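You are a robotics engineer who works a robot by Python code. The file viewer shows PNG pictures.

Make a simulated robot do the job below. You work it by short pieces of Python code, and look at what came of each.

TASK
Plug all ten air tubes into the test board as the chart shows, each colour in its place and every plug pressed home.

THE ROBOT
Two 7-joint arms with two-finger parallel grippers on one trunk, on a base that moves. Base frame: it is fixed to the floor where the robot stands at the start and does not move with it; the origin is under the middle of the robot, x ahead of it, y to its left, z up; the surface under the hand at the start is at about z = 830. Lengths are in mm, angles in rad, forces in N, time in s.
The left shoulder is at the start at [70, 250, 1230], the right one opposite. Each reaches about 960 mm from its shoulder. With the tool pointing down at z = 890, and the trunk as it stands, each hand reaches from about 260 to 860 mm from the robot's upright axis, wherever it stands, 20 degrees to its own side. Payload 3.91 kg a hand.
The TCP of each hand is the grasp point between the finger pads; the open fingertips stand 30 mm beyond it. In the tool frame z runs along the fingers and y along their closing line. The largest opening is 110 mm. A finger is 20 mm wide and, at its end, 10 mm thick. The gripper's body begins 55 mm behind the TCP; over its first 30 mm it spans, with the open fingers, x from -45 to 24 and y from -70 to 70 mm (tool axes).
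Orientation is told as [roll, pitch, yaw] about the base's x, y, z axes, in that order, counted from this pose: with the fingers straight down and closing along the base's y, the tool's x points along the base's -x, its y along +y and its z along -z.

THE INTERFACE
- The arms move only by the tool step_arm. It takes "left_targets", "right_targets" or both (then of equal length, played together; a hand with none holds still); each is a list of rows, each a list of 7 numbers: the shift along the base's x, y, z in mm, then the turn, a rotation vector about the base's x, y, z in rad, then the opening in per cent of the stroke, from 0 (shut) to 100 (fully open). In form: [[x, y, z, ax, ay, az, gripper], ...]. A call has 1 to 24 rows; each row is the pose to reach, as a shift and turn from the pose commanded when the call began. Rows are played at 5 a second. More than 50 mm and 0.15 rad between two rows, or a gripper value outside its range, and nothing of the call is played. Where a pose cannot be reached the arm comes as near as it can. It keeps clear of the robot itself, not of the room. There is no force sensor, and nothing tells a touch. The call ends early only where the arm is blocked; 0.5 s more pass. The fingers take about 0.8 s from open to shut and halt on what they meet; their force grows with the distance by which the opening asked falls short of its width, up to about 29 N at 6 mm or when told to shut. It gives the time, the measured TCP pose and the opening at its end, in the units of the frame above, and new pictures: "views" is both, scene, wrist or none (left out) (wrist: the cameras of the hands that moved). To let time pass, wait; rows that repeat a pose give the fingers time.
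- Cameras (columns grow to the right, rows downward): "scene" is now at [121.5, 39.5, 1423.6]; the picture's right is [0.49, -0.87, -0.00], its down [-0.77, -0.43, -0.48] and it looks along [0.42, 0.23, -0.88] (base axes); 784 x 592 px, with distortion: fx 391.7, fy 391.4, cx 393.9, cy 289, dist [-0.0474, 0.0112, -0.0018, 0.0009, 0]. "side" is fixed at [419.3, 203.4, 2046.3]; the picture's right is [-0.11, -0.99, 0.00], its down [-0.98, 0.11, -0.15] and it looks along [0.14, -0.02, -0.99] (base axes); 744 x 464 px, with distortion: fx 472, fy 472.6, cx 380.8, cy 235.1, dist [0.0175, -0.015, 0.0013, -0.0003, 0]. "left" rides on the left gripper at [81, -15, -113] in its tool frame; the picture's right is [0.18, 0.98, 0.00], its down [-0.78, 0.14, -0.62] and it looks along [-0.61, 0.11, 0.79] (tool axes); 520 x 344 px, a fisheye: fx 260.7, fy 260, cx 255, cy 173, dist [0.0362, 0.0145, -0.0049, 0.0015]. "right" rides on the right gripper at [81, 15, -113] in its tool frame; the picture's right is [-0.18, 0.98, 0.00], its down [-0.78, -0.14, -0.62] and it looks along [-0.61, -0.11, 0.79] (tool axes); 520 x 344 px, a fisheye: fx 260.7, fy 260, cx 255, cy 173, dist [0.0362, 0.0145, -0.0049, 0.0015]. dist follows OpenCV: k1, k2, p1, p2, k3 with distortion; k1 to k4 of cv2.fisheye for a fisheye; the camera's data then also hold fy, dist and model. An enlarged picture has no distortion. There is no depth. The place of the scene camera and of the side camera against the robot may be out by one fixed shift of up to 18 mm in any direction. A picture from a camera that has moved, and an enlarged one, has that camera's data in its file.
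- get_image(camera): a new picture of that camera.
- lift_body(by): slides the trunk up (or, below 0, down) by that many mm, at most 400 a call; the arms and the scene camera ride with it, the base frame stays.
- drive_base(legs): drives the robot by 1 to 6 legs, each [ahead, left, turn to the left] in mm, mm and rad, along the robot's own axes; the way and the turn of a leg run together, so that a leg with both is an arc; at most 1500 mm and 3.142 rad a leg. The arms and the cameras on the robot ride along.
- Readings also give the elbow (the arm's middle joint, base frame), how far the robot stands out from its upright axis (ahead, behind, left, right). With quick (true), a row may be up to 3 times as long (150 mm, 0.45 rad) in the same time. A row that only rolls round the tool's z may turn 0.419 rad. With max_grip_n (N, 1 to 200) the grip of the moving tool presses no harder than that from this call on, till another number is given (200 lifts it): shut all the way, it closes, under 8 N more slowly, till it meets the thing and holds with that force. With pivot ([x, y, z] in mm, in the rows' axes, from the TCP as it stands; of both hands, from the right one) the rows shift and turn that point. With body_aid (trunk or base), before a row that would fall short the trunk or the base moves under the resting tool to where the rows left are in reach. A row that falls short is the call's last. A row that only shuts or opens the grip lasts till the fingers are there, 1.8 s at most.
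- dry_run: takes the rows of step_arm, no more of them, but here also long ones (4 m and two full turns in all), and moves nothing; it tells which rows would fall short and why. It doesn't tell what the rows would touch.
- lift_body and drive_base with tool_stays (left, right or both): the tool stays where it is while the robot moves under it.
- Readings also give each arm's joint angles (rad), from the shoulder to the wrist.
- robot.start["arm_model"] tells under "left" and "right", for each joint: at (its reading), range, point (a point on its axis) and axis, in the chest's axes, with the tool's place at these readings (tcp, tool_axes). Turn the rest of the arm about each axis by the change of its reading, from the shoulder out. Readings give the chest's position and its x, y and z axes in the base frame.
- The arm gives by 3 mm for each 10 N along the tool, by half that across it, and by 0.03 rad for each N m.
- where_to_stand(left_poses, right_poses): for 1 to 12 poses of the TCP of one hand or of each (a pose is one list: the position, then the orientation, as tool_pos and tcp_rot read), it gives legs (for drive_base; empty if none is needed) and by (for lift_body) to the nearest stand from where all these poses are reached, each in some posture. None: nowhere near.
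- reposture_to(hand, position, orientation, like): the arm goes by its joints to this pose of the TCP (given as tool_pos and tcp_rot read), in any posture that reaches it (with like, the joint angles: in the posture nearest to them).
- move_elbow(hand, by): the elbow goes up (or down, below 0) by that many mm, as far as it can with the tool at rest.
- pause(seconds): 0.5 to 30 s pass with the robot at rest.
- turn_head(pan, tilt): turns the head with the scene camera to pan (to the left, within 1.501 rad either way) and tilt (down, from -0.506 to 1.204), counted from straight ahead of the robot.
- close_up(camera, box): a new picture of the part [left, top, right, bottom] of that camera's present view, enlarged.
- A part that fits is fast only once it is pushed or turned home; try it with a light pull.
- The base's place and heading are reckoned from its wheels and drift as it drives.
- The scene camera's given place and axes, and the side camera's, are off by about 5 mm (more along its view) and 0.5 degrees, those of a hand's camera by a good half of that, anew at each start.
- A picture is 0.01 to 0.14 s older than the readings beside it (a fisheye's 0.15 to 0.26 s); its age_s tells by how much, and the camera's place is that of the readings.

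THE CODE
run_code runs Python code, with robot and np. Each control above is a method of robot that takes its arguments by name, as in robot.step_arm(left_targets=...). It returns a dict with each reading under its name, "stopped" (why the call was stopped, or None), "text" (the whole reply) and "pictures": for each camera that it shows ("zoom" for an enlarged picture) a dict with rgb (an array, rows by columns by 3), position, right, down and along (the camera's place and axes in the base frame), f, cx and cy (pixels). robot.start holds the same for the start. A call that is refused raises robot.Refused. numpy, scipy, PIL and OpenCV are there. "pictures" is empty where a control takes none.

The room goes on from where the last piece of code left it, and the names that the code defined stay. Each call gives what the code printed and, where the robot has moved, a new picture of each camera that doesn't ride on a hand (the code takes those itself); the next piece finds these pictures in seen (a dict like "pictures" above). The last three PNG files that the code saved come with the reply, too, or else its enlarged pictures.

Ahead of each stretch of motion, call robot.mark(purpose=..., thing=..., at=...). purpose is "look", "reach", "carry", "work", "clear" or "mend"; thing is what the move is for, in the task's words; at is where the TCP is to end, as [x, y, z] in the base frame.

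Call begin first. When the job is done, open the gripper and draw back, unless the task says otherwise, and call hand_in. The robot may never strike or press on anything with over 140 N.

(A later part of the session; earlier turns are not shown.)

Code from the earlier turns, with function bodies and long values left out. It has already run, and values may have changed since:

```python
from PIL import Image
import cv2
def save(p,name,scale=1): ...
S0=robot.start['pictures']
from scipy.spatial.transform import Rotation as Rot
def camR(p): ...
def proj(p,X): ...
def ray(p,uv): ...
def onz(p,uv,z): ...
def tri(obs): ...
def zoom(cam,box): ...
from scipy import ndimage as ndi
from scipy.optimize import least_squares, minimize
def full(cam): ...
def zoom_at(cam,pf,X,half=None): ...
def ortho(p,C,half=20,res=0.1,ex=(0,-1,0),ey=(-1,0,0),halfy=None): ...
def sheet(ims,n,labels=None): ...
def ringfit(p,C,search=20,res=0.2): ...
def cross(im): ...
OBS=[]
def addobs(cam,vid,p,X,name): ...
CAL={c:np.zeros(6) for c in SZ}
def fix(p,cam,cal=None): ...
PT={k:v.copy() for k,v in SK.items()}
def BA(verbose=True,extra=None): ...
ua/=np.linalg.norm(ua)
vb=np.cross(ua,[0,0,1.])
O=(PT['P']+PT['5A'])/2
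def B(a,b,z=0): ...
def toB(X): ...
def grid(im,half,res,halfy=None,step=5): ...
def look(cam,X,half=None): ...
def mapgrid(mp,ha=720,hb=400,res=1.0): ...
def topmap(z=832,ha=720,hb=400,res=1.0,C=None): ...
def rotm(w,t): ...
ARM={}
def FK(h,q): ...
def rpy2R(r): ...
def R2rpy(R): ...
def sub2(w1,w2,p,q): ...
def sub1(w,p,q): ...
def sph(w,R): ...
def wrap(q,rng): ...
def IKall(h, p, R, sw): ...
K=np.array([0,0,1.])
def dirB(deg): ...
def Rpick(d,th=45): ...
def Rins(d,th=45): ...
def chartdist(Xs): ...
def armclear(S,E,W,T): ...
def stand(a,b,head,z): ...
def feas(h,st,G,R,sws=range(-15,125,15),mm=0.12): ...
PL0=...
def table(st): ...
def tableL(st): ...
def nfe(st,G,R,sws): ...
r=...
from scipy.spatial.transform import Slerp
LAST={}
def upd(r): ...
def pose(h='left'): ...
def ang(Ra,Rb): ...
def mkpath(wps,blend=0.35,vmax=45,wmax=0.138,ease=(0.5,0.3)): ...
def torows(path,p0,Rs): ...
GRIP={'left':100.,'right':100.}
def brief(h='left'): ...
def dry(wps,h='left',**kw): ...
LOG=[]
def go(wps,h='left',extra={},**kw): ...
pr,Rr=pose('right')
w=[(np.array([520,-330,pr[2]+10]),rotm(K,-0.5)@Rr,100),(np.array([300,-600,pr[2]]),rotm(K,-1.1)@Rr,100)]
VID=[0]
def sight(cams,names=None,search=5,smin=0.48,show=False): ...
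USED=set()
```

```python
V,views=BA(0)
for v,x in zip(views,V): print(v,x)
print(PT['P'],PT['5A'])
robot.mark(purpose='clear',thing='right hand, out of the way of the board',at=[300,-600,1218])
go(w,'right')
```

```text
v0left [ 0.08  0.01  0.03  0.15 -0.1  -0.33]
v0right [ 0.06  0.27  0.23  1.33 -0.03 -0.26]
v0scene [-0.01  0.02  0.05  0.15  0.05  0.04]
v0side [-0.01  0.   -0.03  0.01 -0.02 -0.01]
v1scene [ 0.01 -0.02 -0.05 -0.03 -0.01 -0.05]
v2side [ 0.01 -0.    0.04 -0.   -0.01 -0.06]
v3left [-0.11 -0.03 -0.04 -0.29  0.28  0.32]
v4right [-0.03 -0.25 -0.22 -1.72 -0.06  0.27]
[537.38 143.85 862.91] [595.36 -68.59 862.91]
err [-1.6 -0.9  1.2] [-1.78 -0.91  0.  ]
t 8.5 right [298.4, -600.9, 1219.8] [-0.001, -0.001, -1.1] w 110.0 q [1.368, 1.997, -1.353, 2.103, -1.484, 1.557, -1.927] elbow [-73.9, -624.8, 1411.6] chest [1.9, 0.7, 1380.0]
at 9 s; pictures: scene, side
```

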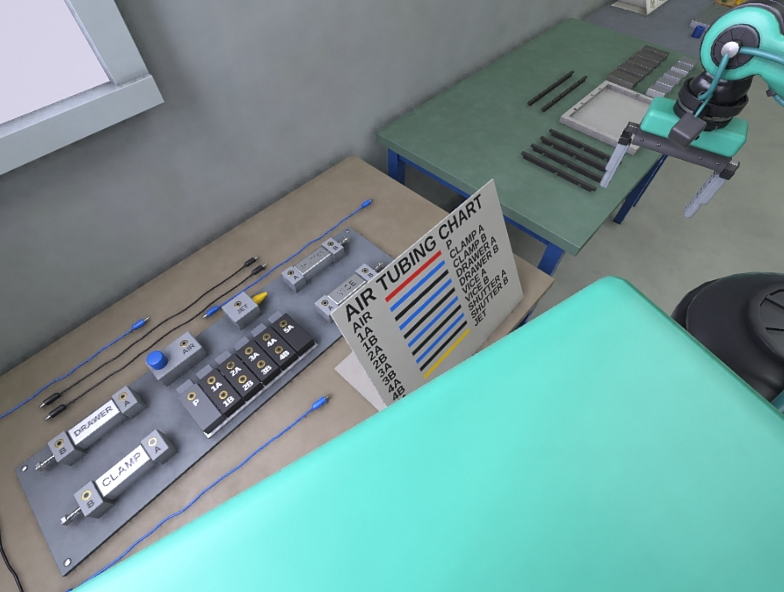

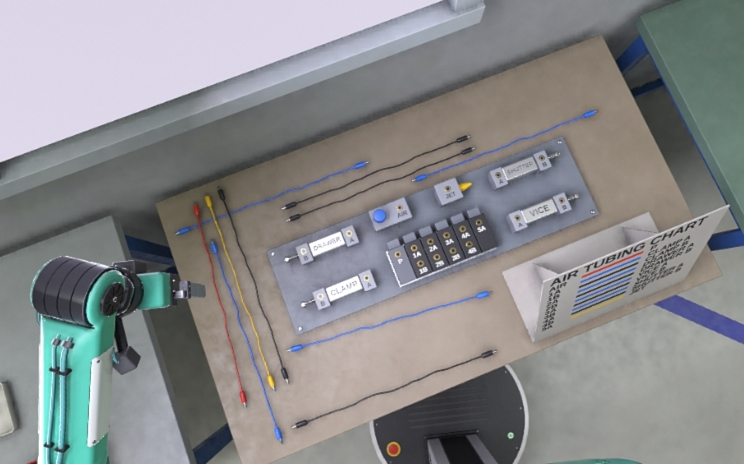

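```python
sight(['side','scene']); BA(1)
SIDE0=fix(full('side'),'side'); PT0={k:v.copy() for k,v in PT.items()}
robot.mark(purpose='reach',thing='stand in front of the test board',at=[563,444,1289])
r=upd(robot.drive_base(legs=[[93,-104,0]])); print(r['text'])
robot.mark(purpose='look',thing='test board',at=[563,444,1289])
r=upd(robot.turn_head(pan=0.2,tilt=1.05)); brief()
print({a:b for a,b in full('side').items() if a!='rgb'})
```

```text
side 20 mean off [-0.    0.02] sd [0.05 0.06]
scene 20 mean off [-0.    0.03] sd [0.07 0.05]
rms 0.21967586296734892 worst [('v4right', 'JET', 0.8), ('v4right', '5A', 0.6), ('v4right', 'SHA', 0.6), ('v5side', 'JET', 0.6)]
side [ 3.33  2.01  8.95 -0.12 -0.81 -3.9 ] [2.96 4.08 2.67 3.31 2.06 2.46]
scene [10.09  5.16  3.76  6.27  1.66 -0.4 ] [2.38 2.17 2.31 1.17 1.86 2.11]
left [-1.51 -0.98 -1.09 -2.46  3.03 -0.26] [2.05 1.94 2.19 1.94 1.96 2.1 ]
right [ 2.53  1.05  0.24 -3.28 -1.55  0.13] [2.09 1.92 2.17 2.01 1.82 2.05]
time_s: 10.5
left_tool_pos: [559.6, 442.1, 1289.5]
left_tcp_rot: [-0.002, 0.0, 0.0]
left_gripper_width: 110.1
left_joint angles: [0.735, 1.37, -0.339, 1.82, 1.52, -1.998, 0.342]
left_elbow: [236.0, 535.0, 1329.9]
right_tool_pos: [389.9, -704.2, 1219.1]
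right_tcp_rot: [0.001, -0.001, -1.1]
right_gripper_width: 110.0
right_joint angles: [1.368, 1.998, -1.353, 2.103, -1.484, 1.557, -1.929]
right_elbow: [15.9, -724.1, 1413.6]
trunk travel left (down, up): [-815.0, 125.0]
robot x, y, heading: [90.3, -103.6, 0.004]
stands out: [521.0, 290.0, 714.0, 688.0]
chest position: [93.6, -104.3, 1378.3]
chest axes: [[1.0, -0.0005, -0.0012], [0.0005, 1.0, 0.0], [0.0012, 0.0, 1.0]]
head pan, tilt: [-0.548, 0.948]
t 12.0 left [560.2, 442.1, 1289.7] [0.0, 0.0, 0.0] w 110.1 q [0.737, 1.368, -0.339, 1.819, 1.518, -2.0, 0.342] elbow [236.0, 535.0, 1329.9] chest [94.0, -104.2, 1378.2]
{'position': array([ 419.3,  203.4, 2046.3]), 'right': array([-0.11, -0.99,  0.  ]), 'down': array([-0.98,  0.11, -0.15]), 'along': array([ 0.14, -0.02, -0.99]), 'f': 472.0, 'cx': 380.8, 'cy': 235.1, 'fy': 472.6, 'dist': array([ 0.02, -0.01,  0.  , -0.  ,  0.  ]), 'model': 'radial', 'age_s': 0.062}
at 12 s; pictures: scene, side, 242_zoom.png, 243_zoom.png, 244_zoom.png
```

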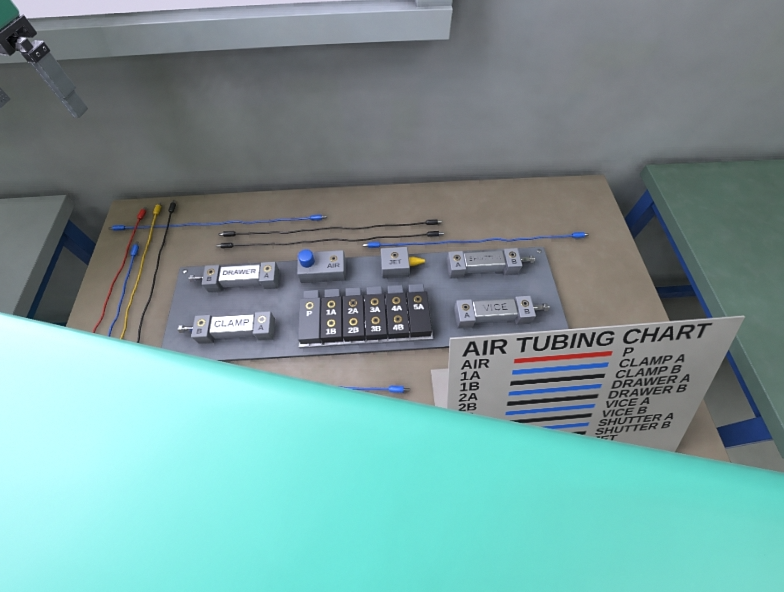

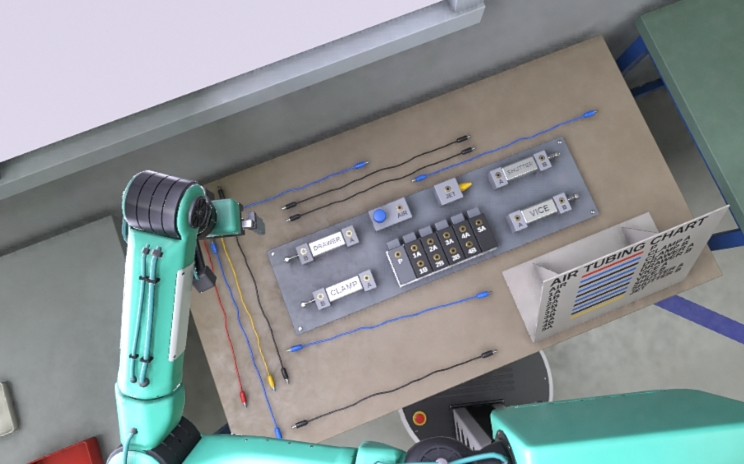

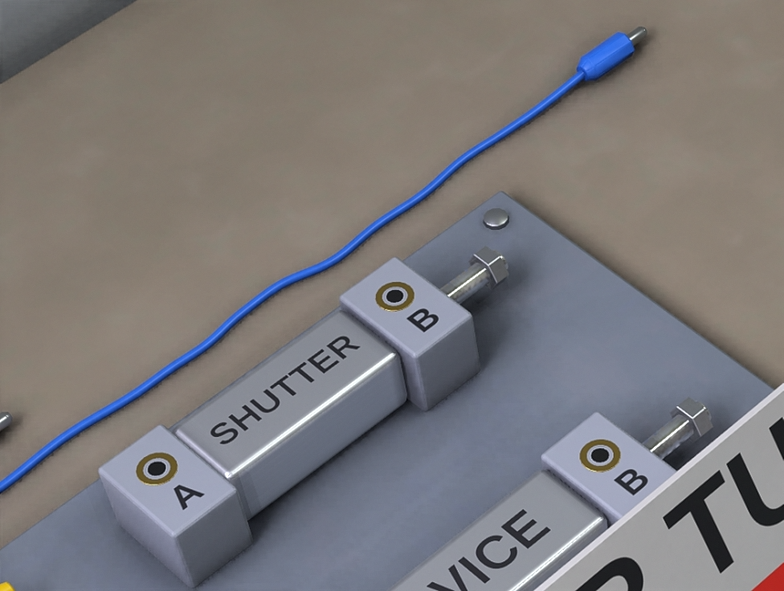

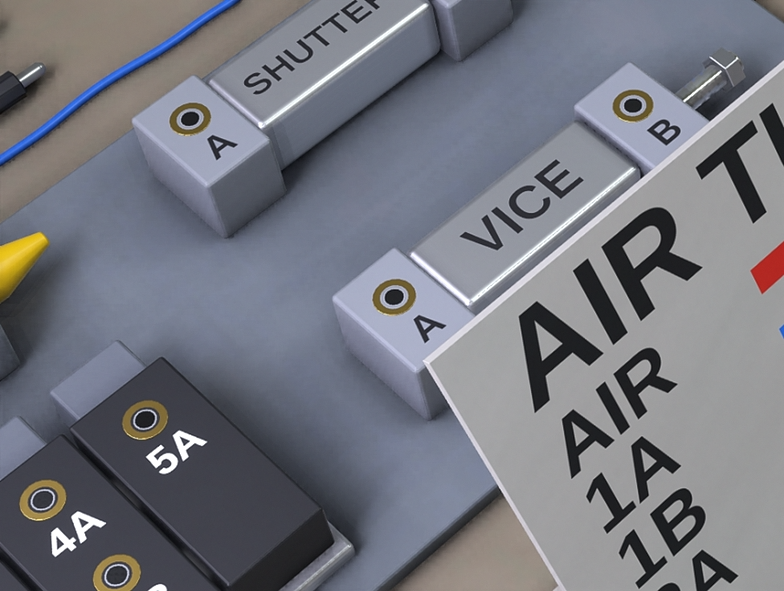

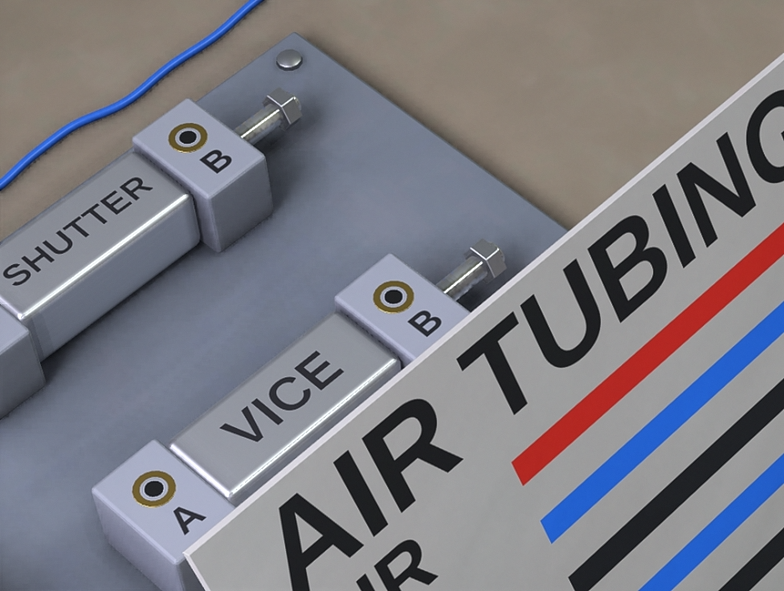

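```python
OBS=[(('scene0' if o[0]=='scene' else o[0]),)+o[1:] for o in OBS]
OLD={o[1] for o in OBS if o[0]!='side'}
CAL['scene0']=CAL['scene'].copy(); CAMS=['side','scene','left','right','scene0']; TE=np.zeros(3)
from scipy.sparse import lil_matrix
VSIG=np.array([.4,.4,.4,1,1,1])
VN={}
def BA(verbose=True):
    global TE,ua,vb,O
    names=sorted({o[5] for o in OBS}); views=sorted({o[1] for o in OBS}); nc=len(CAMS)
    ni={n:i for i,n in enumerate(names)}; vi={n:i for i,n in enumerate(views)}
    ci=np.array([CAMS.index(o[0]) for o in OBS]); pi=np.array([ni[o[5]] for o in OBS]); wi=np.array([vi[o[1]] for o in OBS])
    old=np.array([o[1] in OLD for o in OBS])
    P=np.array([o[2] for o in OBS]); RR=np.array([o[3] for o in OBS]); D=np.array([o[4] for o in OBS])
    sig=np.array([{'side':0.0001,'scene':0.00015,'scene0':0.00015,'left':0.0004,'right':0.0003}[o[0]] for o in OBS])
    nv=len(views); i0=6*nc+3; i1=i0+6*nv
    x0=np.concatenate([np.concatenate([CAL[c] for c in CAMS]),TE,np.concatenate([VN.get(v,np.zeros(6)) for v in views]),np.concatenate([PT[n] for n in names])])
    pri=np.array([[2.5,2.5,3,4,4,4] if c in('left','right') else [15,15,15,9,9,9] for c in CAMS],float)
    vs=np.array([VSIG*(0.02 if 'side' in v else 1) for v in views])
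    def res(x):
        C=x[:6*nc].reshape(nc,6); te=x[6*nc:i0]; V=x[i0:i1].reshape(-1,6); X=x[i1:].reshape(-1,3)
        T=C[ci]+V[wi]; Y=X[pi].copy(); Y[old]=Y[old]@rotm(K,te[2]/1000).T+np.array([te[0],te[1],0])
        q=np.einsum('nij,nj->ni',RR,Y-P)-T[:,:3]
        q=Rot.from_rotvec(T[:,3:]/1000).apply(q); q/=np.linalg.norm(q,axis=1)[:,None]
        r=[((q-D)/sig[:,None]).ravel(),(C/pri).ravel(),(V/vs).ravel(),te/10]
        for g in (['P','1A','1B','2A','2B','3A','3B','4A','4B','5A'],['DRA','DRB','CLA','CLB','SHA','SHB','VIA','VIB']):
            zz=np.array([X[ni[k],2] for k in g if k in ni]); r.append((zz-zz.mean())/0.05)
        return np.concatenate(r)
    s=least_squares(res,x0,loss='soft_l1',f_scale=2,max_nfev=30); x=s.x
    for i,c in enumerate(CAMS): CAL[c]=x[6*i:6*i+6]
    TE=x[6*nc:i0]; X=x[i1:].reshape(-1,3); V=x[i0:i1].reshape(-1,6)
    for v,y in zip(views,V): VN[v]=y
    sd_=np.sqrt(np.diag(np.linalg.pinv(s.jac.T@s.jac)))
    for n in names: PT[n]=X[ni[n]]
    ua=(PT['P']-PT['5A']); ua[2]=0; ua/=np.linalg.norm(ua); vb=np.cross(ua,K); O=(PT['P']+PT['5A'])/2; O[2]=0
    r=res(x)[:3*len(OBS)].reshape(-1,3)
    if verbose:
        print('rms',np.sqrt((r**2).sum(1).mean()/2),'worst',[(OBS[i][1],OBS[i][5],round(float(np.linalg.norm(r[i])),1)) for i in np.argsort(-np.linalg.norm(r,axis=1))[:3]],'TE',TE)
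        for i,c in enumerate(CAMS[:3]): print(c,CAL[c],sd_[6*i:6*i+6])
        print('P',PT['P'],sd_[i1+3*ni['P']:][:3],'span',np.linalg.norm(PT['P']-PT['5A']))
        if verbose>1:
            for v in views:
                if 'left' in v: print(v,VN[v])
o=sight(['scene','left'],search=14); BA(2)
```

```text
scene 20 mean off [ 1.3  -1.93] sd [0.07 0.07]
left 16 mean off [ 0.19 -1.02] sd [0.07 0.32]
rms 0.29665482169327784 worst [('v4right', 'JET', 0.9), ('v6scene', 'VIA', 0.9), ('v5side', 'JET', 0.8)] TE [0.23 0.4  0.52]
side [ 3.86  3.48  9.33 -1.34 -0.83 -4.51] [2.59 3.35 2.72 2.56 1.5  2.58]
scene [ 8.3   6.54  3.57  5.79  1.52 -0.65] [2.42 2.3  2.42 1.65 1.86 2.45]
left [-1.68 -0.47 -1.25 -3.19  2.23 -0.79] [2.07 1.88 2.17 1.51 1.73 2.02]
P [537.31 143.35 862.82] [2.12 2.08 2.32] span 220.1278475373079
v0left [ 0.14 -0.02  0.08  0.24  0.05 -0.33]
v3left [-0.2  -0.06 -0.03 -0.03  0.36  0.43]
v8left [ 0.01  0.06 -0.07 -0.4  -0.27 -0.14]
at 12 s; pictures: 285_zoom.png, 286_zoom.png, 287_zoom.png
```

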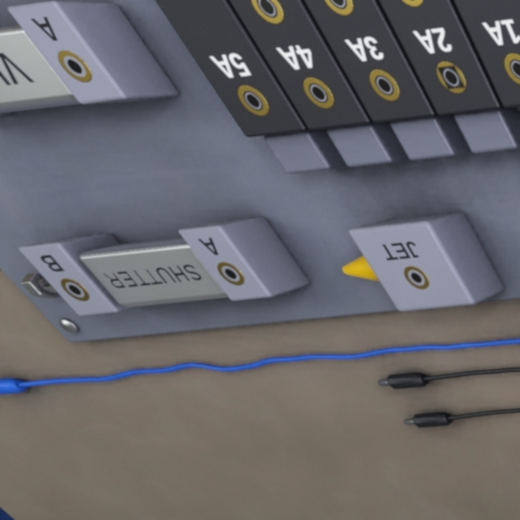

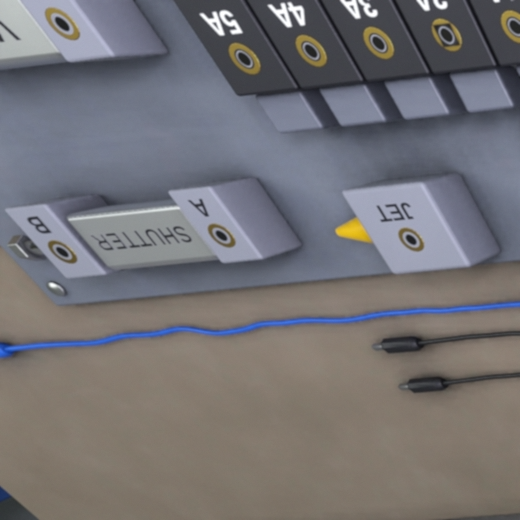

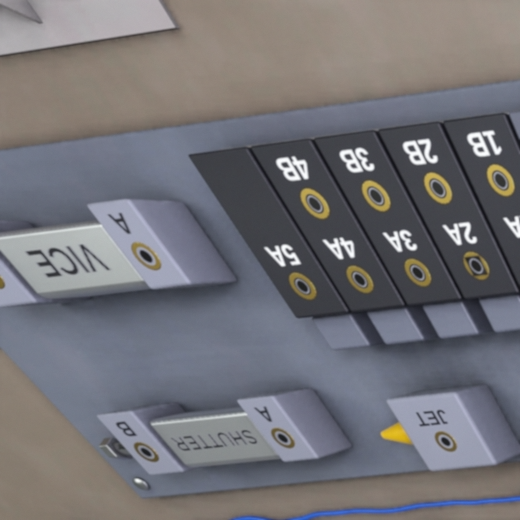

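```python
def Rtool(ph,ta):
    c=dirB(ph); t=np.radians(ta); z=np.sin(t)*c-np.cos(t)*K; x=np.cos(t)*c+np.sin(t)*K; return np.array([x,np.cross(z,x),z]).T
def T2W(X,h='left'):
    p,R=pose(h); return np.array(X,float)@R.T+p
def poly(im,p,X,col=(255,0,0),sc=1,closed=False):
    uv=(proj(p,X)+0.5)*sc-0.5; cv2.polylines(im,[np.round(uv*16).astype(np.int32)],closed,col,1,cv2.LINE_AA,4)
ims=[]
for sgn in (1,-1):
    p=look('left',T2W([0,55*sgn,18]),half=43)
    im=cv2.resize(p['rgb'],None,fx=1.4,fy=1.4,interpolation=cv2.INTER_CUBIC); im=np.clip(im*1.5,0,255).astype(np.uint8)
    poly(im,p,T2W([[10,55*sgn,-20],[10,55*sgn,30],[-10,55*sgn,30],[-10,55*sgn,-20]]),sc=1.4)
    poly(im,p,T2W([[10,55*sgn,30],[10,65*sgn,30],[10,65*sgn,10]]),(255,255,0),sc=1.4)
    ims.append(im); print(p['rgb'].shape)
Image.fromarray(np.hstack(ims)).save('f.png')
pf=full('left'); p_,R_=pose(); print(R_.T@(pf['position']-p_), camR(pf)@R_)
```

```text
(520, 520, 3)
(520, 520, 3)
[  79.8  -15.7 -112.9] [[ 0.18  0.98  0.  ]
 [-0.78  0.14 -0.61]
 [-0.61  0.11  0.79]]
at 12 s; pictures: f.png
```

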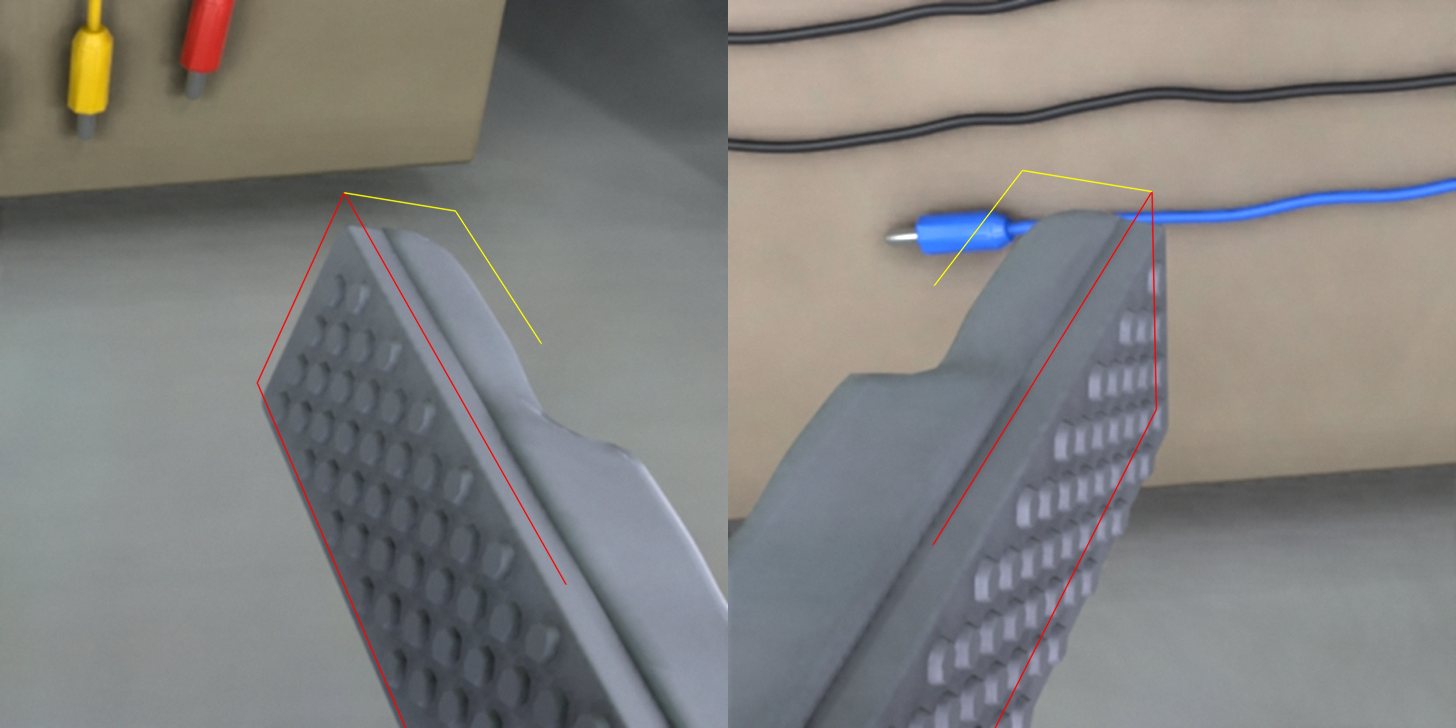

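```python
p_=np.array(robot.start['left_tool_pos']);R_=rpy2R(robot.start['left_tcp_rot'])
MP=R_.T@(S0['left']['position']-p_); MR=camR(S0['left'])@R_; print(MP)
def toolfrom(praw):
    R=camR(praw).T@MR; return praw['position']-R@MP,R
def unit(v): v=np.array(v,float); return v/np.linalg.norm(v)
def contour(C,F,u,rb=6.25,parts='all'):
    w=unit(F-C); n=unit(np.cross(u,w)); m=np.cross(n,u); c=float(u@w); segs=[]
    def line(s0,r0,s1,r1,N):
        for sg in (1,-1):
            t=np.linspace(0,1,N)[:,None]; segs.append(F+(s0+(s1-s0)*t)*u+sg*(r0+(r1-r0)*t)*n)
    def arc(s,r,side,lo,hi,N):
        t=np.radians(np.linspace(lo,hi,N))[:,None]; segs.append(F+s*u+r*(np.sin(t)*n+side*np.cos(t)*m))
    sn=max(np.sqrt(1-c*c),0.2); hid=max(0,c)/sn
    line(-22.5,rb,-0.7,rb,24); line(min(1+5.5*hid,8),3,10,3,10); line(10.6,2.85,12.2,1.85,4); line(-27.3,4.1,-24.2,5.9,5)
    arc(12.5,1.7,1 if c>0 else -1,-50,50,5) if abs(c)<0.02 else arc(12.5,1.7,(1 if (m@w)*c<0 else -1),-50,50,5)
    near=-1 if m@w>0 else 1
    arc(0,rb-0.1,near,-80,80,14)
    if c<-0.03: arc(0,rb-0.1,-near,35,80,4); arc(0,rb-0.1,-near,-80,-35,4)
    return segs
def prep(p,sig):
    im=np.sqrt(p['rgb'].astype(np.float32)+4)*12; im=cv2.GaussianBlur(im,(0,0),sig)
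    return cv2.Sobel(im,cv2.CV_32F,1,0)*sig/8,cv2.Sobel(im,cv2.CV_32F,0,1)*sig/8
def escore(p,g,segs,mask=None):
    uv=proj(p,np.vstack(segs)); ns=[];i=0
    for s in segs:
        t=np.gradient(uv[i:i+len(s)],axis=0); i+=len(s); ns.append(np.stack([-t[:,1],t[:,0]],1)/(np.linalg.norm(t,axis=1)[:,None]+1e-9))
    n=np.vstack(ns); co=[uv[:,1],uv[:,0]]
    v=np.stack([ndi.map_coordinates(g[0][...,k],co,order=1)*n[:,0]+ndi.map_coordinates(g[1][...,k],co,order=1)*n[:,1] for k in range(3)],1)
    v=np.linalg.norm(v,axis=1); v=v/(v+6)
    return v.mean()
def plugfit(views,F,u,free=(1,1,0,1,0),search=0,asearch=0,prior=None,up=None):
    # params: along u, across (horizontal), up, yaw, pitch
    F=np.array(F,float);u=unit(u); up=K if up is None else up; e2=unit(np.cross(up,u)); e3=np.cross(u,e2); free=np.array(free,bool)
    def mk(x):
        y=np.zeros(5); y[free]=x; u2=unit(u+e2*y[3]/12+e3*y[4]/12); return F-8*u+y[0]*u+y[1]*e2+y[2]*e3+8*u2,u2,y
    x=np.zeros(free.sum())
    for lv,mm in enumerate(([0.9] if search else [])+[0.5,0.25]):
        G=[prep(p,max(0.8,mm*p['f']/np.linalg.norm(F-p['position']))) for p in views]
        def f(x):
            F2,u2,y=mk(x); s=np.mean([escore(p,g,contour(p['position'],F2,u2)) for p,g in zip(views,G)])
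            return -s+(0 if prior is None else 0.002*((y/np.array(prior))**2).sum())
        if lv==0 and search:
            best=[]
            for a in np.arange(-search,search+.1,1.5):
                for b in np.arange(-search,search+.1,1.0):
                    for t in ([0] if not asearch else np.arange(-asearch,asearch+.1,7)):
                        y=np.array([a,b,0,np.tan(np.radians(t))*12,0]); best.append((f(y[free]),tuple(y)))
            x=np.array(min(best)[1])[free]
        r=minimize(f,x,method='Nelder-Mead',options=dict(initial_simplex=np.vstack([x,x+np.eye(len(x))*mm]),xatol=0.02,fatol=1e-5)); x=r.x
    F2,u2,y=mk(x); return F2,u2,-r.fun
def plugview(p,F,u,extra=None,half=28,res=0.125,gain=1.0):
    w=unit(F-p['position']); n=unit(np.cross(u,w)); ex=np.cross(w,n); ex*=np.sign(ex@u); n=np.cross(w,ex); C=F-5*u
    f=np.linalg.norm(C-p['position'])/res; hy=half*0.6
    im=ortho(p,C,half,res,ex,n,halfy=hy); im=np.clip(im*gain,0,255).astype(np.uint8)
    def pr(X):
        d=X-p['position']; Y=p['position']+d*((C-p['position'])@w/(d@w))[:,None]-C; return np.stack([(Y@ex+half)/res,(Y@n+hy)/res],1)
    for s in contour(p['position'],F,u):
        for q in pr(s)[::2]: cv2.circle(im,(int(q[0]*16),int(q[1]*16)),14,(0,255,0),-1,cv2.LINE_AA,4)
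    for s in (extra or []): cv2.polylines(im,[np.round(pr(np.array(s))*16).astype(np.int32)],False,(255,0,255),1,cv2.LINE_AA,4)
    return im
ZP=836.0; PLUG={}; ims=[];lab=[]
for k in ['b3l','b3r','k3r','k2r','b4r','k3l']:
    a,b,d=PL0[k]; u=dirB(d); F0=B(a*0.9935,b*0.9935,ZP)+14*u
    vs=[look(c,F0) for c in ('side','scene')]
    F1,u1,s=plugfit(vs[:1],F0,u,search=6); F2,u2,s2=plugfit(vs,F1,u1,free=(1,1,1,1,1))
    PLUG[k]=(F2,u2); print(k,toB(F1),toB(F2),u2@np.array([ua,vb,K]).T,round(s,2),round(s2,2))
    ims+=[plugview(p,F2,u2) for p in vs]; lab+=[k,k]
Image.fromarray(sheet(ims,3,lab)).save('sheet.png')
```

```text
[  80.8   -15.53 -112.87]
b3l [ -9.94 166.04 836.  ] [ -9.94 165.62 838.64] [ 0.98  0.01 -0.21] 0.59 0.5
b3r [-519.27  163.35  836.  ] [-521.09  163.98  833.27] [-1.   -0.01  0.05] 0.58 0.42
k3r [-176.6   189.37  836.  ] [-175.47  189.5   835.74] [-0.97  0.06 -0.25] 0.61 0.45
k2r [-177.65  224.18  836.  ] [-176.62  224.49  835.51] [-0.97  0.08 -0.25] 0.6 0.44
b4r [ -65.01 -172.25  836.  ] [ -64.24 -172.09  835.7 ] [-0.98 -0.09 -0.15] 0.58 0.42
k3l [332.58 189.81 836.  ] [332.41 190.04 835.21] [ 1.    0.05 -0.08] 0.65 0.46
at 12 s; pictures: sheet.png
```

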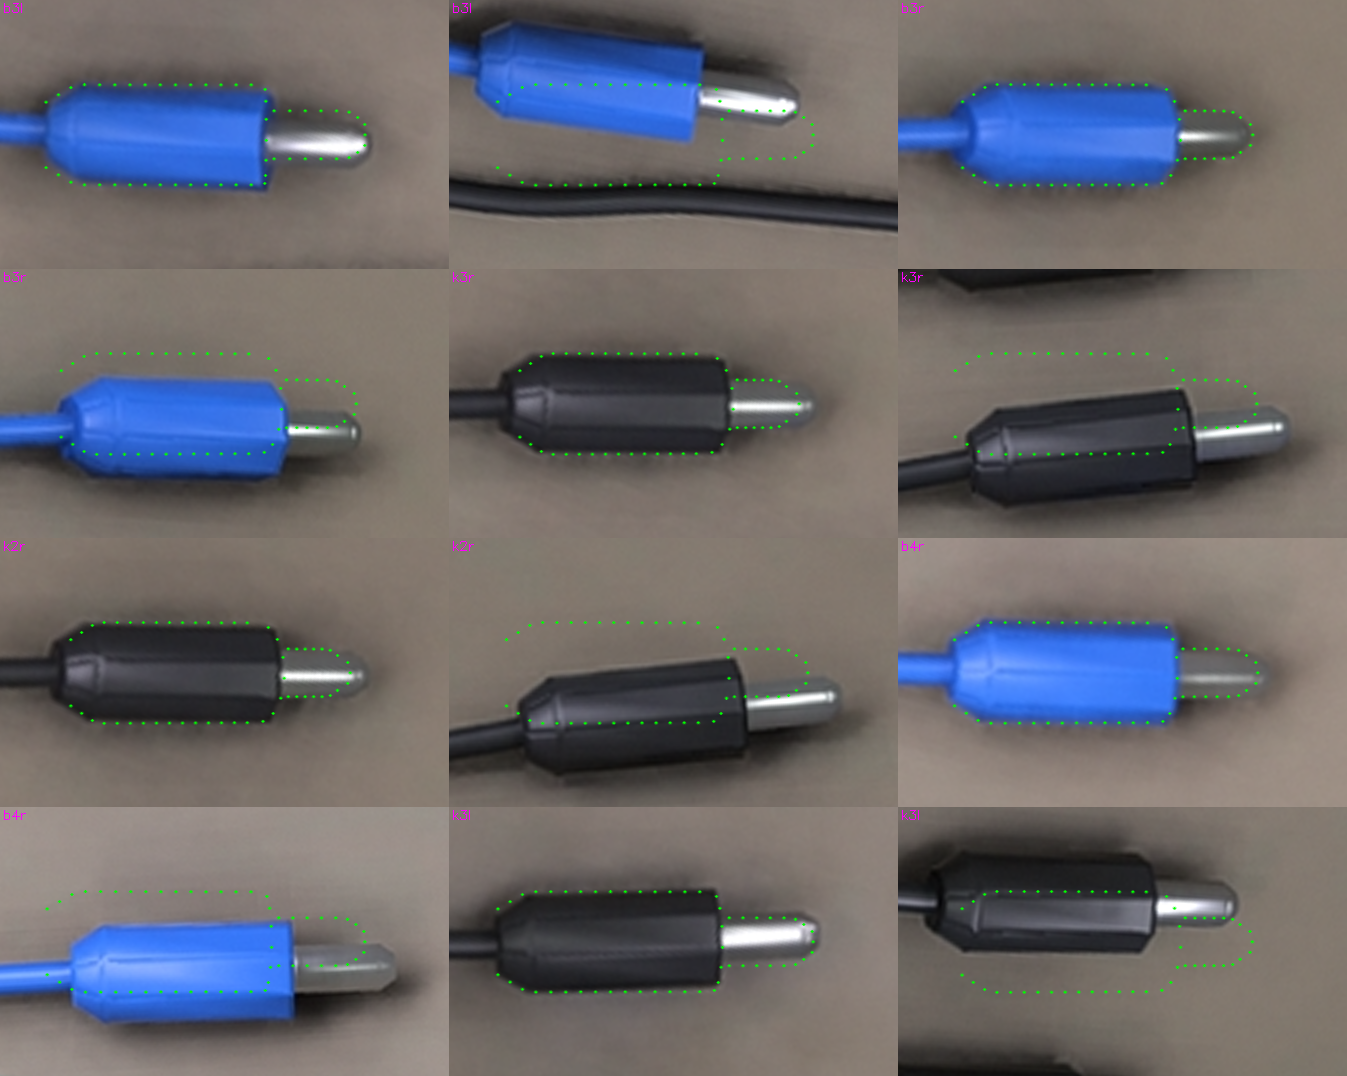

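```python
print([ (o[1],o[2]) for o in OBS if o[0]=='scene'][::8])
pf=full('scene'); print({a:b for a,b in pf.items() if a!='rgb'})
for c in ('scene','side'):
  for k in ('JET','4B','DRB','SHB'):
    p=look(c,PT[k]); X,s=ringfit(p,PT[k],10); print(c,k,X-PT[k],s,p['position'])
print(CAL,VN.keys())
```

```text
[('v7scene', array([ 220.2,  -88.3, 1575.1])), ('v7scene', array([ 220.2,  -88.3, 1575.1])), ('v7scene', array([ 220.2,  -88.3, 1575.1]))]
{'position': array([ 220.2,  -88.3, 1575.1]), 'right': array([ 0.2 , -0.98, -0.  ]), 'down': array([-0.85, -0.17, -0.5 ]), 'along': array([ 0.49,  0.1 , -0.87]), 'f': 391.7, 'cx': 393.9, 'cy': 289.0, 'fy': 391.4, 'dist': array([-0.05,  0.01, -0.  ,  0.  ,  0.  ]), 'model': 'radial', 'age_s': 0.024}
scene JET [0.16 0.09 0.  ] 0.5972677672993524 [ 218.02  -97.21 1568.75]
scene 4B [-0.04  0.03  0.  ] 0.6149172059454238 [ 218.02  -97.21 1568.75]
scene DRB [0.   0.06 0.  ] 0.5719344428547577 [ 218.02  -97.21 1568.75]
scene SHB [ 0.21 -0.09  0.  ] 0.6046463561264246 [ 218.02  -97.21 1568.75]
side JET [-0.04  0.1   0.  ] 0.6235245468805822 [ 416.81  199.78 2036.56]
side 4B [ 0.03 -0.05  0.  ] 0.6272178714125474 [ 416.81  199.78 2036.56]
side DRB [-0.04  0.09  0.  ] 0.548751837611157 [ 416.81  199.78 2036.56]
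side SHB [-0.05 -0.03  0.  ] 0.609076262303564 [ 416.81  199.78 2036.56]
{'side': array([ 3.86,  3.48,  9.33, -1.34, -0.83, -4.51]), 'scene': array([ 8.3 ,  6.54,  3.57,  5.79,  1.52, -0.65]), 'left': array([-1.68, -0.47, -1.25, -3.19,  2.23, -0.79]), 'right': array([ 2.7 ,  0.54,  0.2 , -2.27, -1.55,  0.01]), 'scene0': array([ 9.8 ,  5.6 ,  3.87,  5.92,  1.6 , -0.58])} dict_keys(['v0left', 'v0right', 'v0scene', 'v0side', 'v1scene', 'v2side', 'v3left', 'v4right', 'v5side', 'v6scene', 'v7scene', 'v8left'])
at 12 s; pictures: 329_zoom.png, 331_zoom.png, 333_zoom.png
```

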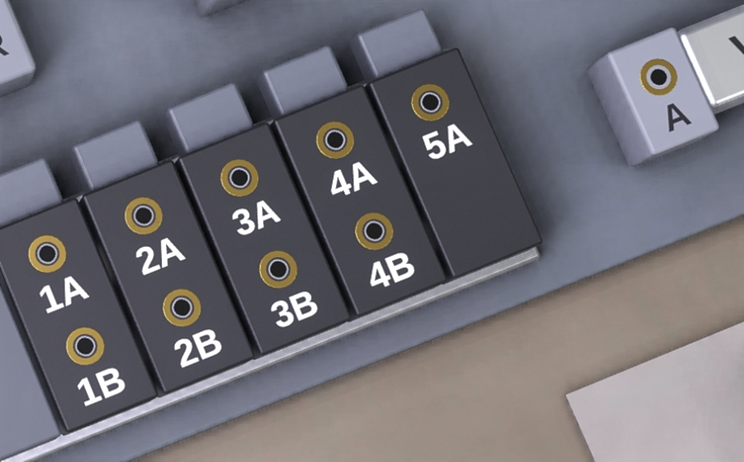

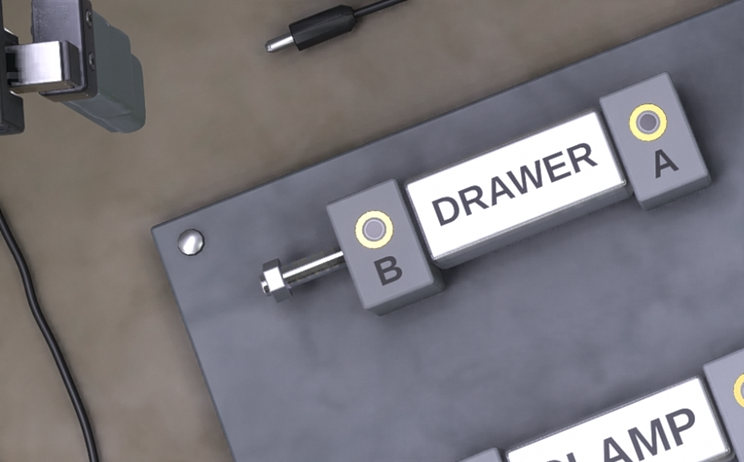

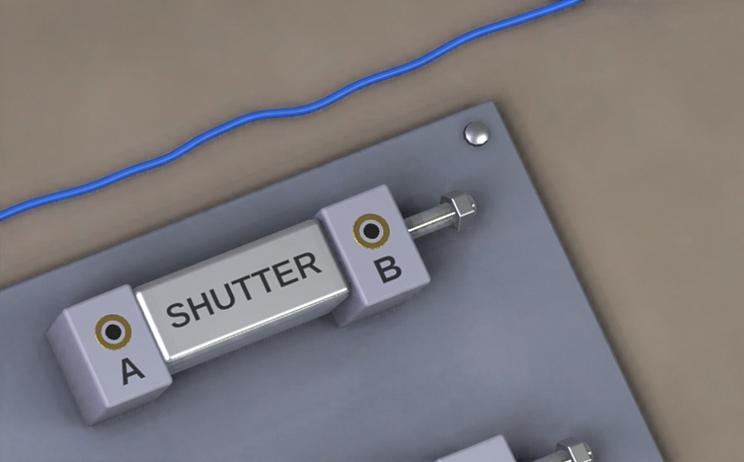

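```python
ZP=824.5; ims=[];lab=[]
for k in ['b3l','b3r','k3r','k2r','b4r','k3l']:
    a,b,d=PL0[k]; u=dirB(d); F0=B(a*0.9935,b*0.9935,ZP)+14*u
    vs=[look(c,F0) for c in ('side','scene')]
    F1,u1,s=plugfit(vs[:1],F0,u,search=7); F2,u2,s2=plugfit(vs,F1,u1,free=(1,1,1,1,1))
    PLUG[k]=(F2,u2); print(k,toB(F1),toB(F2),(u2@np.array([ua,vb,K]).T*100),round(s,2),round(s2,2))
    ims+=[plugview(p,F2,u2) for p in vs]; lab+=[k,k]
Image.fromarray(sheet(ims,3,lab)).save('sheet.png')
```

```text
b3l [-11.97 168.78 824.5 ] [-12.01 168.48 825.7 ] [99.92 -4.06  0.23] 0.59 0.58
b3r [-525.51  166.85  824.5 ] [-525.52  165.79  825.23] [-99.99  -0.82   0.98] 0.56 0.59
k3r [-179.93  192.15  824.5 ] [-179.79  192.24  824.26] [-99.83   2.91  -4.99] 0.61 0.64
k2r [-181.06  227.3   824.5 ] [-181.07  227.52  824.46] [-99.9    2.82  -3.33] 0.61 0.62
b4r [ -67.65 -172.95  824.5 ] [ -67.92 -173.    824.09] [-99.48 -10.1    1.38] 0.57 0.61
k3l [333.81 192.61 824.5 ] [333.88 192.78 823.74] [99.76  3.92 -5.72] 0.67 0.66
at 12 s; pictures: sheet.png
```

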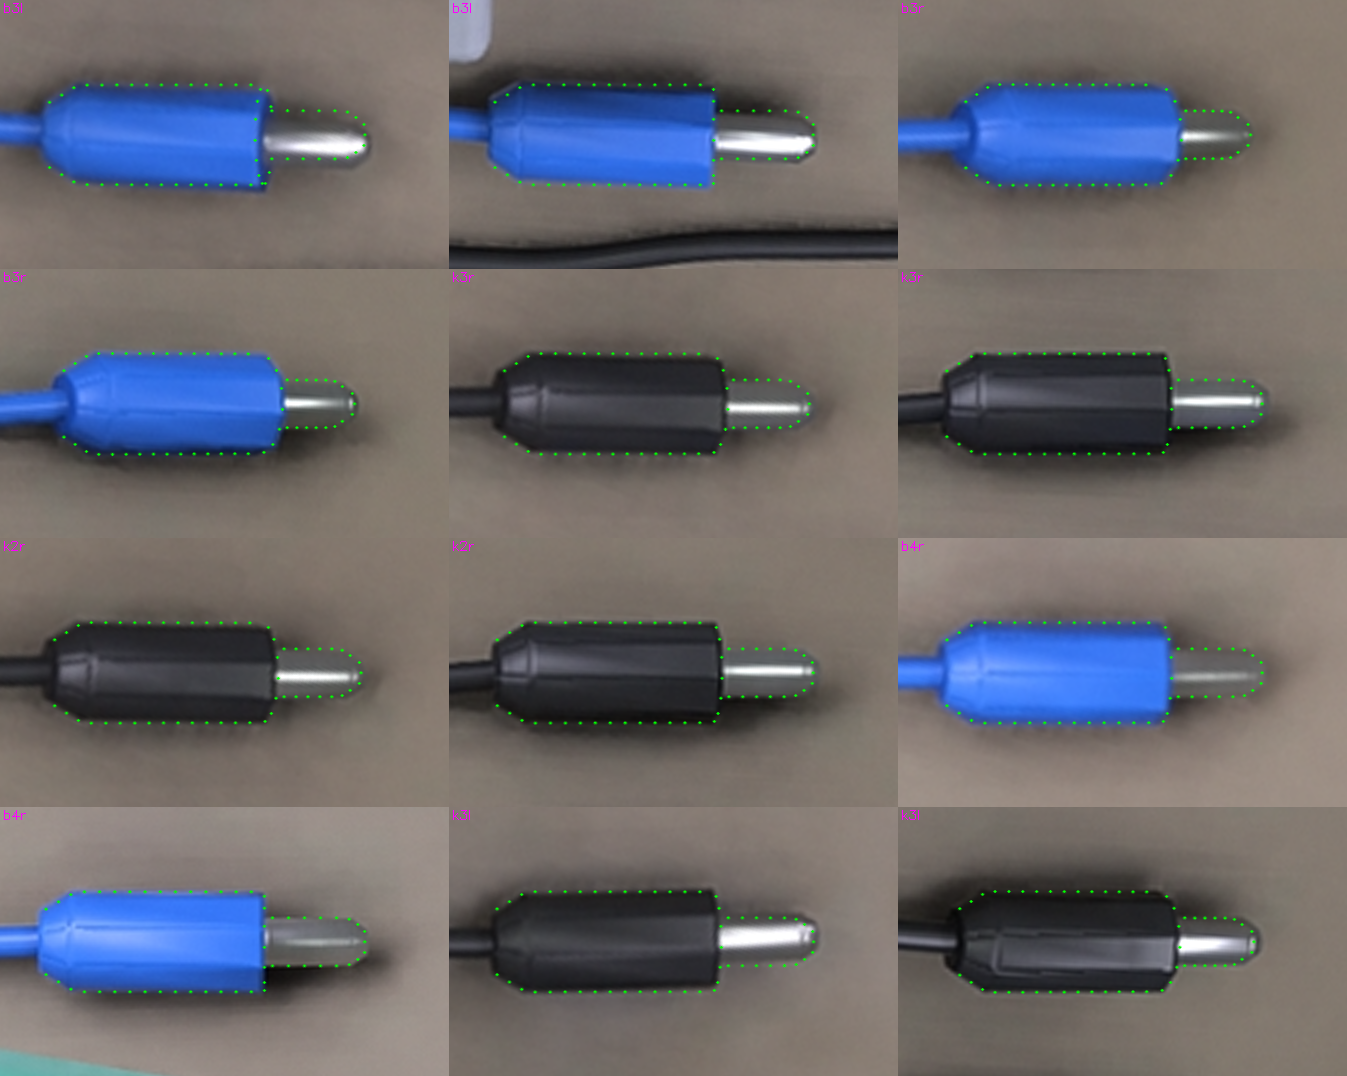

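```python
def box(lo,hi):
    (a,b,c),(d,e,f)=lo,hi
    return [[[a,b,c],[d,b,c],[d,e,c],[a,e,c],[a,b,c]],[[a,b,f],[d,b,f],[d,e,f],[a,e,f],[a,b,f]]]+[[[x,y,c],[x,y,f]] for x in(a,d) for y in (b,e)]
ims=[]
for cam,half in (('side',62),('scene',110)):
    p=look(cam,T2W([0,-30,-50]),half=half); im=cv2.resize(p['rgb'],None,fx=1.5,fy=1.5,interpolation=cv2.INTER_CUBIC)
    for l in box((-20,-62,-66),(20,62,-55)): poly(im,p,T2W(l),(255,0,0),1.5)
    for l in box((-24,-64,-110),(24,64,-66)): poly(im,p,T2W(l),(255,255,0),1.5)
    for l in box((-10,-65,-20),(10,-55,30)): poly(im,p,T2W(l),(0,0,255),1.5)
    for l in box((-45,-25,-110),(-24,25,-66)): poly(im,p,T2W(l),(255,0,255),1.5)
    Image.fromarray(im).save(cam+'.png')
```

```text
at 12 s; pictures: side.png, scene.png
```

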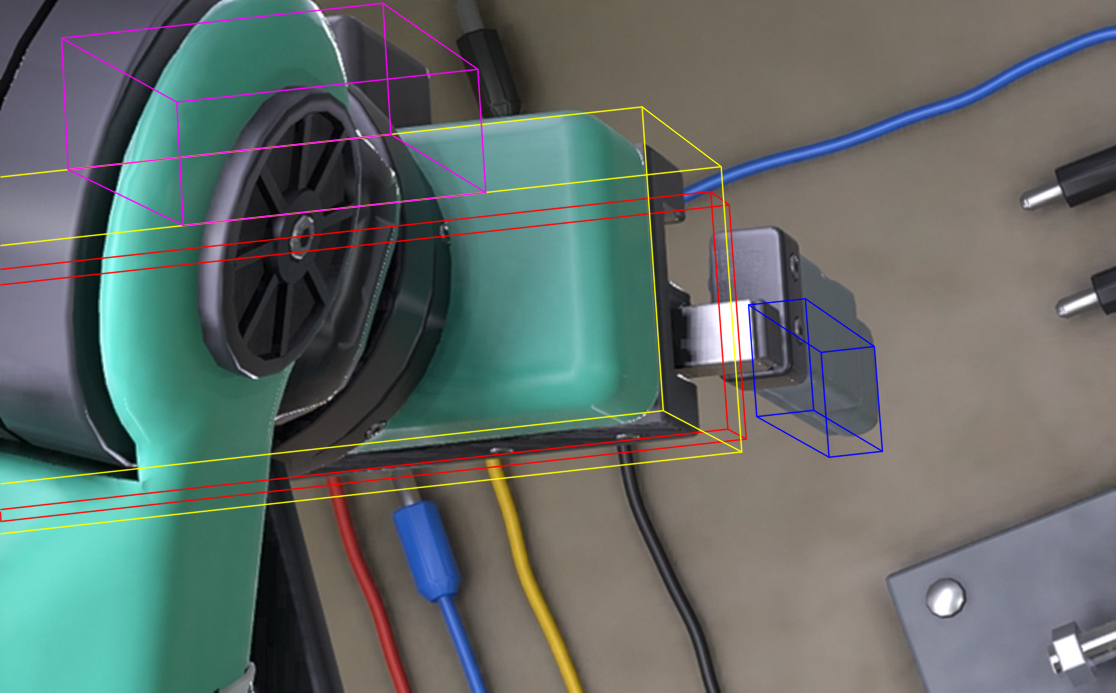

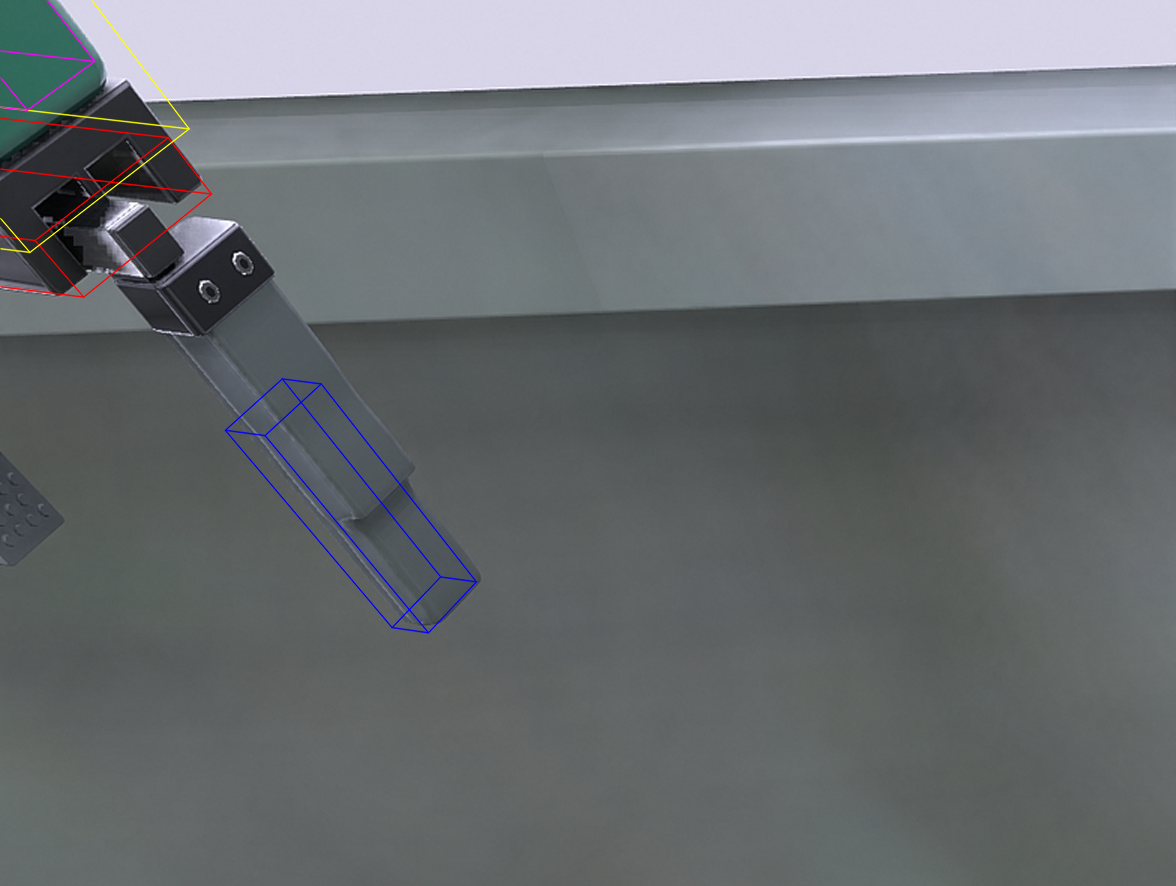

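```python
def wp_interp(a,b,n):
    return [tuple(np.array(x)*(1-t)+np.array(y)*t for x,y in zip(a,b)) for t in np.linspace(0,1,n+1)[1:]]
STATE=dict(ph=164.7,ta=0.0)
def chain(pts,start=None):
    # pts: list of (tcp pos, phi, tau, grip) -> dense waypoints, interpolated in (phi,tau)
    cur=(pose()[0],STATE['ph'],STATE['ta'],GRIP['left']) if start is None else start; out=[]
    for q in pts:
        n=max(1,int(np.ceil(max(abs(q[1]-cur[1]),abs(q[2]-cur[2]))/30)))
        out+=[(p,Rtool(float(f),float(t)),float(g)) for p,f,t,g in wp_interp(cur,q,n)]; cur=q
    return out
def chest():
    return np.array(LAST['chest position']),np.array(LAST['chest axes']).T
def simq(wps,q=None,pref=None,verbose=True,start=None):
    # damped least squares follower with joint-limit avoidance, to foresee the posture
    C,Rc=chest(); q=np.array(LAST['left_joint angles'] if q is None else q,float); rng=ARM['left']['rng']
    p0,Rs=pose() if start is None else start; path=mkpath([(p0,Rs,0)]+wps,vmax=20,wmax=0.06,ease=(1,1)); worst=0; mm=np.full(7,9.); Q=[]
    for p,R,g in path:
        for it in range(4):
            t,T,P,W=FK('left',q); e=np.concatenate([(Rc.T@(p-C)-t)/300,Rot.from_matrix(Rc.T@R@T.T).as_rotvec()])
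            J=np.vstack([np.cross(W,t-P).T/300,W.T]); Jp=J.T@np.linalg.inv(J@J.T+1e-4*np.eye(6))
            lo=np.maximum(0,0.45-(q-rng[:,0])); hi=np.maximum(0,0.45-(rng[:,1]-q))
            q=np.clip(q+Jp@e+(np.eye(7)-Jp@J)@(0.15*(lo-hi)),rng[:,0],rng[:,1])
        worst=max(worst,np.linalg.norm(e[:3])*300); mm=np.minimum(mm,np.minimum(q-rng[:,0],rng[:,1]-q)); Q.append(q)
    if verbose: print('sim q',q,'margins',mm,'worst %.1f'%worst,'elbow',toB(C+Rc@P[3]))
    return q,mm,worst
def azim(u): return float(np.degrees(np.arctan2(u@ua,u@vb)))
def near(x,ref): return x+360*np.round((ref-x)/360)
def grasp_pose(F,u,ph,ta,clear=0.7,back=2.5):
    R=Rtool(ph,ta); d=dirB(ph); c1=R@np.array([-10,0,30.]); c2=R@np.array([10,0,30.])
    p=F-d*(back+c2@d); p[2]=F[2]-6+clear-c1[2]
    return p
def gw(mm): return mm/110*100
F,u=PLUG['b3l']; F=F.copy(); F[2]=824.8
pg=grasp_pose(F,u,90,41)
plan=[(pg+np.array([0,0,190])+40*ua,95,36,gw(30)),(pg+np.array([0,0,90]),90,41,gw(20))]
w=chain(plan); simq(w); print(dry(w))
# foresee the carry to 4A
w2=chain([(pg,90,41,0),(pg+[0,0,120]+130*ua,90,0,0),(PT['4A']+[0,0,40]+20*ua,90,-49,0)],plan[-1]); simq(w+w2); print(dry(w+w2))
```

```text
sim q [ 1.36  0.02 -2.17  0.86  1.51 -1.63 -0.39] margins [1.43 0.42 0.4  0.7  1.32 0.   2.61] worst 1.8 elbow [ 100.11    9.23 1284.36]
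every row is in reach
sim q [ 1.    0.8  -1.81  1.77  1.43 -0.23 -0.51] margins [1.43 0.34 0.4  0.56 1.31 0.   2.49] worst 1.7 elbow [ 409.52  -56.49 1218.94]
every row is in reach
at 12 s; pictures: scene, side
```

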